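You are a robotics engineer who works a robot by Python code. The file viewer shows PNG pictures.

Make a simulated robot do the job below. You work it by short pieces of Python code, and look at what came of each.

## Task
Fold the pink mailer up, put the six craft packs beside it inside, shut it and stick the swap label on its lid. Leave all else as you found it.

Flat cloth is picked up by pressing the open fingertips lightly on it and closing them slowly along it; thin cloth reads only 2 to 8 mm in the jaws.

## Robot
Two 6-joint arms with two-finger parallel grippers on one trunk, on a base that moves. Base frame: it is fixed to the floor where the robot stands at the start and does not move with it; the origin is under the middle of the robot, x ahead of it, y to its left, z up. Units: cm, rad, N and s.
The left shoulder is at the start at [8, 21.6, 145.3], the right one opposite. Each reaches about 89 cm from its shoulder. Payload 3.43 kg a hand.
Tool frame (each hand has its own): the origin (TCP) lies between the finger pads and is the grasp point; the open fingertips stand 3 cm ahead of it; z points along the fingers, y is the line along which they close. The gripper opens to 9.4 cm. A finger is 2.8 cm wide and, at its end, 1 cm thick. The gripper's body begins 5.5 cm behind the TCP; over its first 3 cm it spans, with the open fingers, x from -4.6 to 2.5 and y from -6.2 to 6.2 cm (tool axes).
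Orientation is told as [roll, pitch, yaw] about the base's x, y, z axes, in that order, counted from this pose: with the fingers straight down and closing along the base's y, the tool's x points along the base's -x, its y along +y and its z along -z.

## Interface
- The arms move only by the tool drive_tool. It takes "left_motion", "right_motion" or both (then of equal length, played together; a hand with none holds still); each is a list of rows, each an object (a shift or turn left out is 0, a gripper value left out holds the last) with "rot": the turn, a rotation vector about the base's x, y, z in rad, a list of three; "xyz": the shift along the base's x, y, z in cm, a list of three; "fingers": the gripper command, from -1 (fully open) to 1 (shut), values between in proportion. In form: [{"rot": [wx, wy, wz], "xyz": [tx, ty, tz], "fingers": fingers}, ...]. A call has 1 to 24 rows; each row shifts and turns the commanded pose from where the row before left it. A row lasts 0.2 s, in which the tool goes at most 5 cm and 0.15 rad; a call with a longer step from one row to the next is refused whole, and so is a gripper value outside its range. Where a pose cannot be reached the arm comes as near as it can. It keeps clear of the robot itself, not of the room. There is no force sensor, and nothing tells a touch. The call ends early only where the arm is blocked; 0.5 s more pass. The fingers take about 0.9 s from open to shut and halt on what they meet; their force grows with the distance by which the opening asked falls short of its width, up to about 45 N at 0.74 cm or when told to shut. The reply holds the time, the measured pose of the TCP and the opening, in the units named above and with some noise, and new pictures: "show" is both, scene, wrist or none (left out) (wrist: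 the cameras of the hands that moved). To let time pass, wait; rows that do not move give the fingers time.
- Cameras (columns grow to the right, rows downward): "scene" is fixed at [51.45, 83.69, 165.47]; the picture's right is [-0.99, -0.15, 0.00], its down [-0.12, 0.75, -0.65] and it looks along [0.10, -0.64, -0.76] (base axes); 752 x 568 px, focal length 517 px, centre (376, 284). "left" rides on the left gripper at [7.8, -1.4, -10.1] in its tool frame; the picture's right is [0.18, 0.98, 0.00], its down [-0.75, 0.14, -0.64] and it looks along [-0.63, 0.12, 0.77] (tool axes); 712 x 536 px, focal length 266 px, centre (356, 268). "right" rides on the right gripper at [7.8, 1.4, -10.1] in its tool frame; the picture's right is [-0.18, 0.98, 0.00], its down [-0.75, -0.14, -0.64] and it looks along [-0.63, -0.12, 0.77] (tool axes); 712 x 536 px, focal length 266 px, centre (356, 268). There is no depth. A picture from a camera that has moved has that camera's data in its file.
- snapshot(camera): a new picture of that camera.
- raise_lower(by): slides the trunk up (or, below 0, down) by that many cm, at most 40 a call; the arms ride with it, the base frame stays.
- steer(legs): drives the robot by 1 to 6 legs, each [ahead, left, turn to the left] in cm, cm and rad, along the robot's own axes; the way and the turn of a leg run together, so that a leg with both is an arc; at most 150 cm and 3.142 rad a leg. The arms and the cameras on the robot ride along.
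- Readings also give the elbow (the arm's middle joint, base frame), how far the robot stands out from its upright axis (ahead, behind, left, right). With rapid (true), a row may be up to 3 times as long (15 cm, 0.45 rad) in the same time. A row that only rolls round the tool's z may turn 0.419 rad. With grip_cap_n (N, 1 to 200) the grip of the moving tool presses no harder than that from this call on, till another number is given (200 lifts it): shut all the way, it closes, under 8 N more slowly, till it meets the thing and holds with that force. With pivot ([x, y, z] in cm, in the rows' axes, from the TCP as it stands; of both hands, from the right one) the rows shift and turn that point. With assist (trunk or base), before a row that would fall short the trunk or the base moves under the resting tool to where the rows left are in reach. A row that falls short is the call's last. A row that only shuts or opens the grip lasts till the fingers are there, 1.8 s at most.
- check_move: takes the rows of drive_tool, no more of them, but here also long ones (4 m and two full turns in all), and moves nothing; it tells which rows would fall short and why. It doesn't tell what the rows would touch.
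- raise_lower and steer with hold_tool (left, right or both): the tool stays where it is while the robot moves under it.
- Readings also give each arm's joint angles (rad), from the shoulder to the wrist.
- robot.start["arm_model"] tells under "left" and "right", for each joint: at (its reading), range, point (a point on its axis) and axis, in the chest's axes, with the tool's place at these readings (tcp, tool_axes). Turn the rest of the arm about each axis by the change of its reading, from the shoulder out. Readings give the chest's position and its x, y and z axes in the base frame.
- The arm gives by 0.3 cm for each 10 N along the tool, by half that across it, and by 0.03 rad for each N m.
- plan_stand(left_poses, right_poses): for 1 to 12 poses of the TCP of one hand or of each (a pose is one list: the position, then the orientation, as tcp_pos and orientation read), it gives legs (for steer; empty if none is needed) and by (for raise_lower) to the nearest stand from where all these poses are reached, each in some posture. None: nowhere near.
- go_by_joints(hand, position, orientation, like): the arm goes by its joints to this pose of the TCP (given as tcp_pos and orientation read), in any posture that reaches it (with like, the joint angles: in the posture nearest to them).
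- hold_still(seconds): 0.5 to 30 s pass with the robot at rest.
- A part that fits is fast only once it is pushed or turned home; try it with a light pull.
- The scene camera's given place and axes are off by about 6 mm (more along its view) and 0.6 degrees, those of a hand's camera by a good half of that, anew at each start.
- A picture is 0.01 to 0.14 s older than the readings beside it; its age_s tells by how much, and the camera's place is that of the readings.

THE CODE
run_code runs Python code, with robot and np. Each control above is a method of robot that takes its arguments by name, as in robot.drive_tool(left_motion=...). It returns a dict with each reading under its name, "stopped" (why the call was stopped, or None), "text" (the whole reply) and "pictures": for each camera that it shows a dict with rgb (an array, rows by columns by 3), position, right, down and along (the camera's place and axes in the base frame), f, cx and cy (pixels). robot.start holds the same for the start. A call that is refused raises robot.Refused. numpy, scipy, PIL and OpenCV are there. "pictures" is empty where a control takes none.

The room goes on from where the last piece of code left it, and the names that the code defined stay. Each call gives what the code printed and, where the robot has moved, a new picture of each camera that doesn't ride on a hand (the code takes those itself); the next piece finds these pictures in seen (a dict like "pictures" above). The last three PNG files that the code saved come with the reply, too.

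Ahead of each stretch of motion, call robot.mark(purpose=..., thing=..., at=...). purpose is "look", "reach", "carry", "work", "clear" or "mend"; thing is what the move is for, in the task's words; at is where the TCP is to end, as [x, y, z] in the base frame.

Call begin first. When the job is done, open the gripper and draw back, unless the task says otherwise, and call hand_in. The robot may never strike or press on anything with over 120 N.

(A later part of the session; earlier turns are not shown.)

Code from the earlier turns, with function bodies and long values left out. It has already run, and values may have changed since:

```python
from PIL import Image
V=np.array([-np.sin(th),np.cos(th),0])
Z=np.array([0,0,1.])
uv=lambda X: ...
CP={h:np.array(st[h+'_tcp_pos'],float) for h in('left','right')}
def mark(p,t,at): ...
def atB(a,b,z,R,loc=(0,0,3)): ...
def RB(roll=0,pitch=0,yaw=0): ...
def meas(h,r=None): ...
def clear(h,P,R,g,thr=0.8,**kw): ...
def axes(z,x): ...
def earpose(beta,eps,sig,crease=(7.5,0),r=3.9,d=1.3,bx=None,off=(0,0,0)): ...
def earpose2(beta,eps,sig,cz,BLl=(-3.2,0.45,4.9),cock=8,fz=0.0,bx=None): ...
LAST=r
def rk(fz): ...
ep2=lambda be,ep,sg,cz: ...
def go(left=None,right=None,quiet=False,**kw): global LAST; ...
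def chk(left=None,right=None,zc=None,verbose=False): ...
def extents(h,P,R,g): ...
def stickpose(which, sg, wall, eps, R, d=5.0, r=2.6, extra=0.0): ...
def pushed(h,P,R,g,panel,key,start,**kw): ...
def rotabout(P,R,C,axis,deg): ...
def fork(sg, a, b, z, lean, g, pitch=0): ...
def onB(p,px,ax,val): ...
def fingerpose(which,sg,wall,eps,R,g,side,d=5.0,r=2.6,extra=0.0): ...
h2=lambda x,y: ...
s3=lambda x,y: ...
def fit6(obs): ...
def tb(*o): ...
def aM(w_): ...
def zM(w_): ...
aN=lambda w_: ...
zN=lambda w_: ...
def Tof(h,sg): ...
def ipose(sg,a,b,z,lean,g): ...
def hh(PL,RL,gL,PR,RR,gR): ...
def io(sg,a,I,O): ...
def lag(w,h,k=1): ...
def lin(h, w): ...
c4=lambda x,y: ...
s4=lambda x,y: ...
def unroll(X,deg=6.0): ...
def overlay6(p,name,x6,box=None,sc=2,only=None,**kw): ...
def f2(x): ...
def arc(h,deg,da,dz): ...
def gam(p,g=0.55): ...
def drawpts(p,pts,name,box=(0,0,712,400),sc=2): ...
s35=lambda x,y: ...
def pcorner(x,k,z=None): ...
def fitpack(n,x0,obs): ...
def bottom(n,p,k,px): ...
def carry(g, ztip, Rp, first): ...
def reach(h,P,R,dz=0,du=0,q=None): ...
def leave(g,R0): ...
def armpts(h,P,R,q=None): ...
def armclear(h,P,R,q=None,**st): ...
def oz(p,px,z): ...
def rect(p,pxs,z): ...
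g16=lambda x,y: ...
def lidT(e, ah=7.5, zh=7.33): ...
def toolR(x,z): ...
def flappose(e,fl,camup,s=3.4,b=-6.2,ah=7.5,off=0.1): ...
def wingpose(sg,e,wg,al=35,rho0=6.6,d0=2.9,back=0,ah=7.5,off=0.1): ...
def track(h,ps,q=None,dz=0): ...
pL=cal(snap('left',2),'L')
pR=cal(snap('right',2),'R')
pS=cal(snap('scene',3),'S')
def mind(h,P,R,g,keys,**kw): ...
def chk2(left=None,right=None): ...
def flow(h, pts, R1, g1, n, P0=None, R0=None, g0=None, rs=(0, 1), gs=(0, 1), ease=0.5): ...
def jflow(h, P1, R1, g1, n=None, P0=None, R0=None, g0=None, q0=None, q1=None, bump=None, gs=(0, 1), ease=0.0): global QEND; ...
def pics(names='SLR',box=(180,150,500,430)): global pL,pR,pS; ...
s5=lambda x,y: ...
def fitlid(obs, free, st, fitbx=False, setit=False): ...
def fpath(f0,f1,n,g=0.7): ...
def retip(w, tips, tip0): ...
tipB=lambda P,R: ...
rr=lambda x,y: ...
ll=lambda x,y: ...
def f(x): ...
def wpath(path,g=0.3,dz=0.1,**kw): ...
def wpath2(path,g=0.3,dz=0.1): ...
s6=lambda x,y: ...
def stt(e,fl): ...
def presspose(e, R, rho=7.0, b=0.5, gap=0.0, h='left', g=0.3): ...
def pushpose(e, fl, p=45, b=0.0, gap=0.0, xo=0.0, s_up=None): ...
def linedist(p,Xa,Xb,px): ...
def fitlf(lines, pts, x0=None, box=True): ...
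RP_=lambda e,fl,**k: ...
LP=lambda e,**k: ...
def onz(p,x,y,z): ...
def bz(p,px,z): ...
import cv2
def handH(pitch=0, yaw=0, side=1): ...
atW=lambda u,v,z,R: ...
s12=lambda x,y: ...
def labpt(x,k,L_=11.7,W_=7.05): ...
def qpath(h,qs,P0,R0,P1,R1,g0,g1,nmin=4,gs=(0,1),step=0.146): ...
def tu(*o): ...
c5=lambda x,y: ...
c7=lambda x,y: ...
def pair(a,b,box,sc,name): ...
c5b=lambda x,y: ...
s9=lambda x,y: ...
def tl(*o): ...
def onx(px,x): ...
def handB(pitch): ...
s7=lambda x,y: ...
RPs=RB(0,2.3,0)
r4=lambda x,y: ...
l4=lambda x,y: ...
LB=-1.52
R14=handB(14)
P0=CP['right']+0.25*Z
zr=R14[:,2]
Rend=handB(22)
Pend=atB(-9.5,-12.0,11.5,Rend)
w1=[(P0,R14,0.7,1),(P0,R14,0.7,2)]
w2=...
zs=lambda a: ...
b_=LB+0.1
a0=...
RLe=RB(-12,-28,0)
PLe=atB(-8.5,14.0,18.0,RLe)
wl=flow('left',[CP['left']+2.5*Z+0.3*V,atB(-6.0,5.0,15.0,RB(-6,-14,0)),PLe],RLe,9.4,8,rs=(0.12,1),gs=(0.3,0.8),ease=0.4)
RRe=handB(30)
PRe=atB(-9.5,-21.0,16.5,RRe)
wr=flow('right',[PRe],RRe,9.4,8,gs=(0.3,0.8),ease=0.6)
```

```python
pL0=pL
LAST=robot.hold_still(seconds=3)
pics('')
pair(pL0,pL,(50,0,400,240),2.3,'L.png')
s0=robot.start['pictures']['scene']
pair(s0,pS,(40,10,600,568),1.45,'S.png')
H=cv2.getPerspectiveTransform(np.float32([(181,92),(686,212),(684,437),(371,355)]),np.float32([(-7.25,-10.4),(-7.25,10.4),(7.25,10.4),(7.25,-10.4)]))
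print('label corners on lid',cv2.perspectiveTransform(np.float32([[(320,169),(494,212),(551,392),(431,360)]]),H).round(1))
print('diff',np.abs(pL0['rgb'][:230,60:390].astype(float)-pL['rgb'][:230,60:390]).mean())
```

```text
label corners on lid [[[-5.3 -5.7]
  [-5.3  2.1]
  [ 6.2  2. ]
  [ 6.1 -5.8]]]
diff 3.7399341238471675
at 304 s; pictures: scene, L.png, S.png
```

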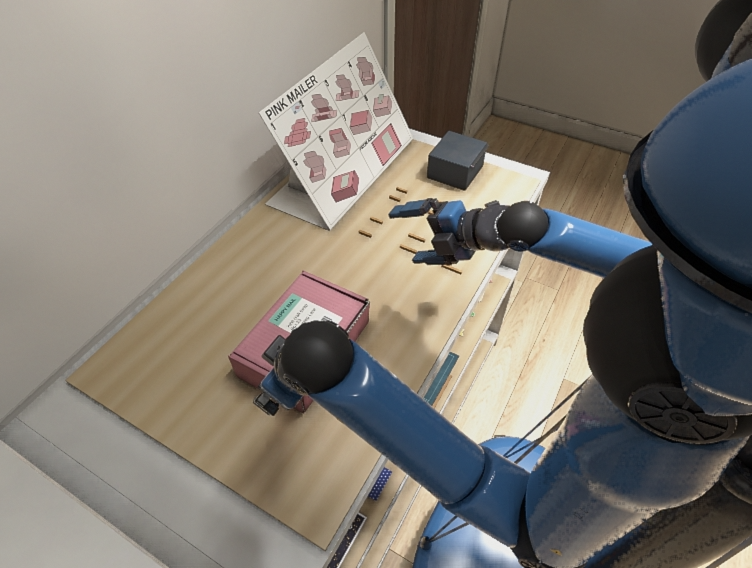

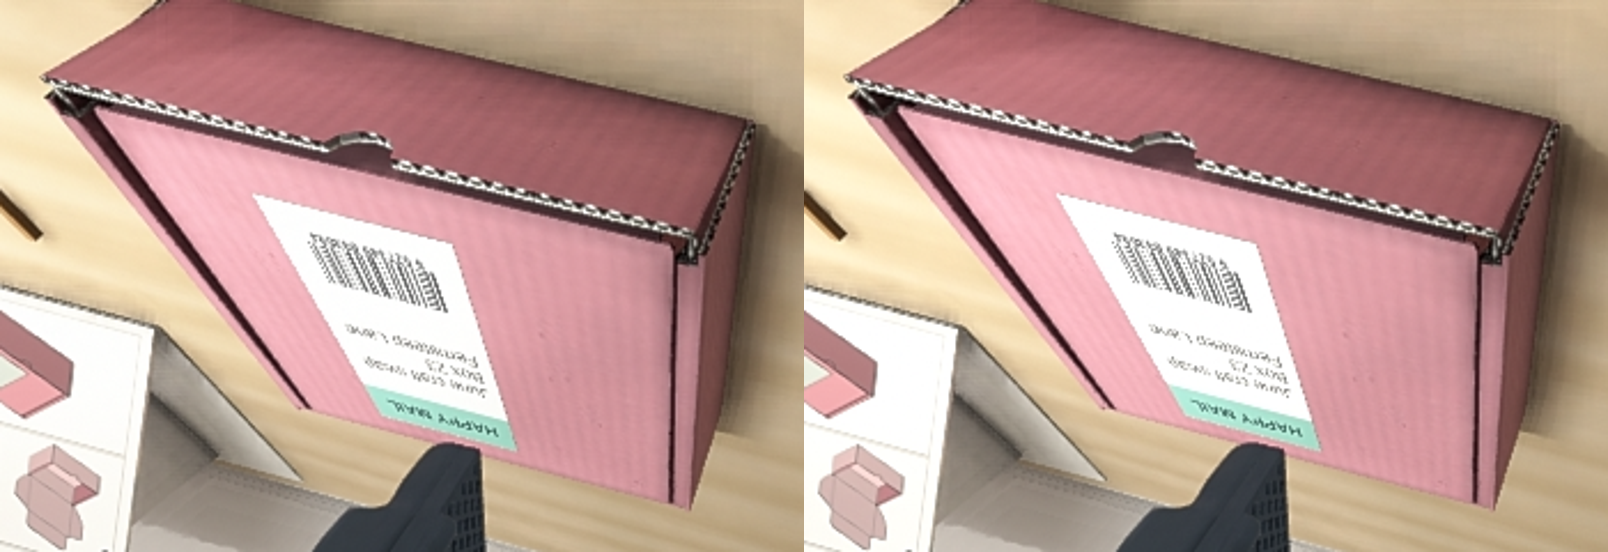

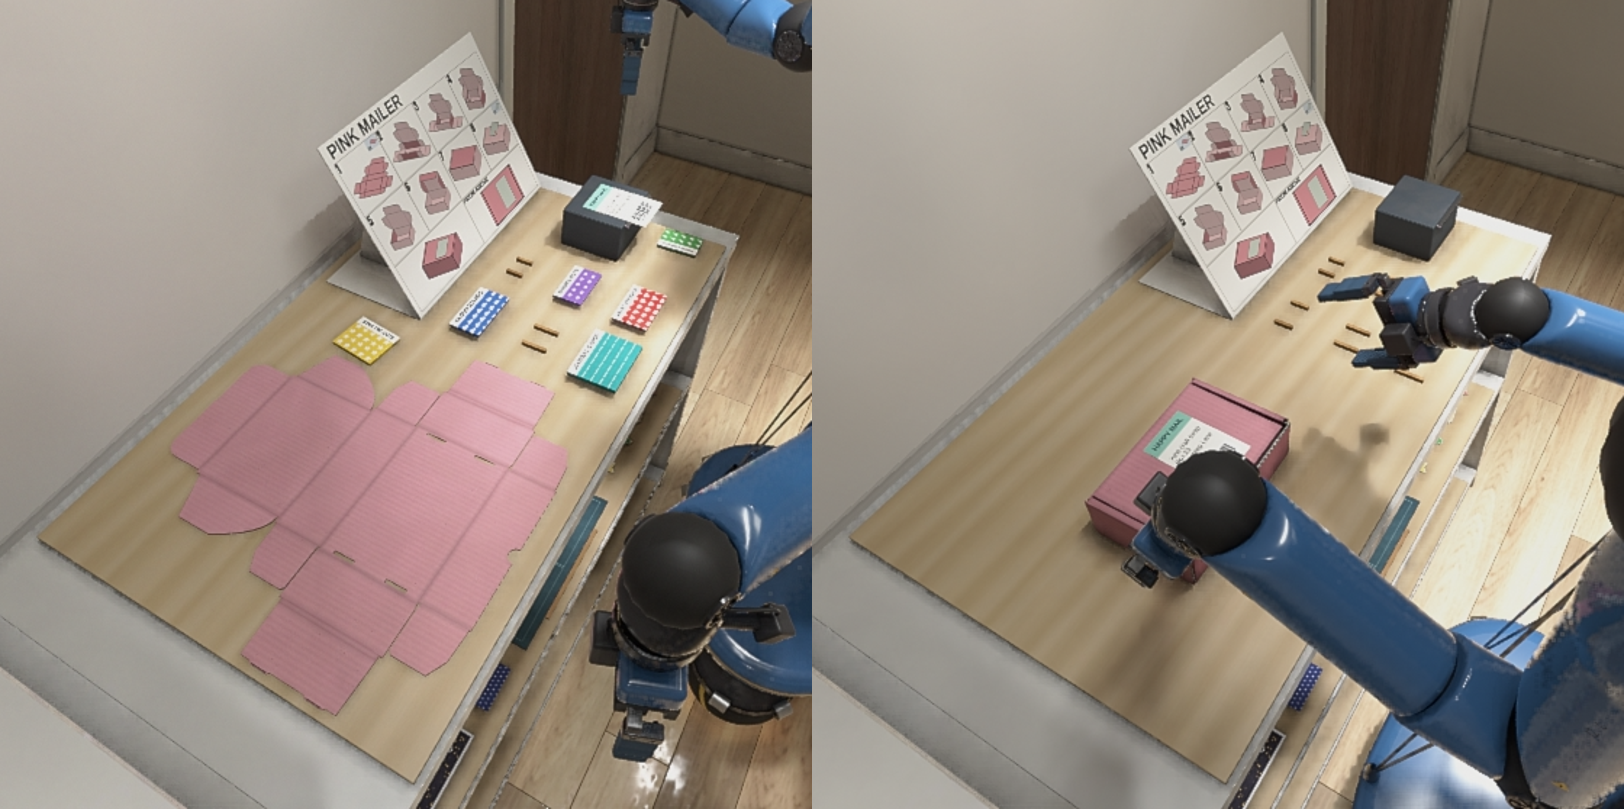

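Request:
hand_in()

```text
Handed in.
```

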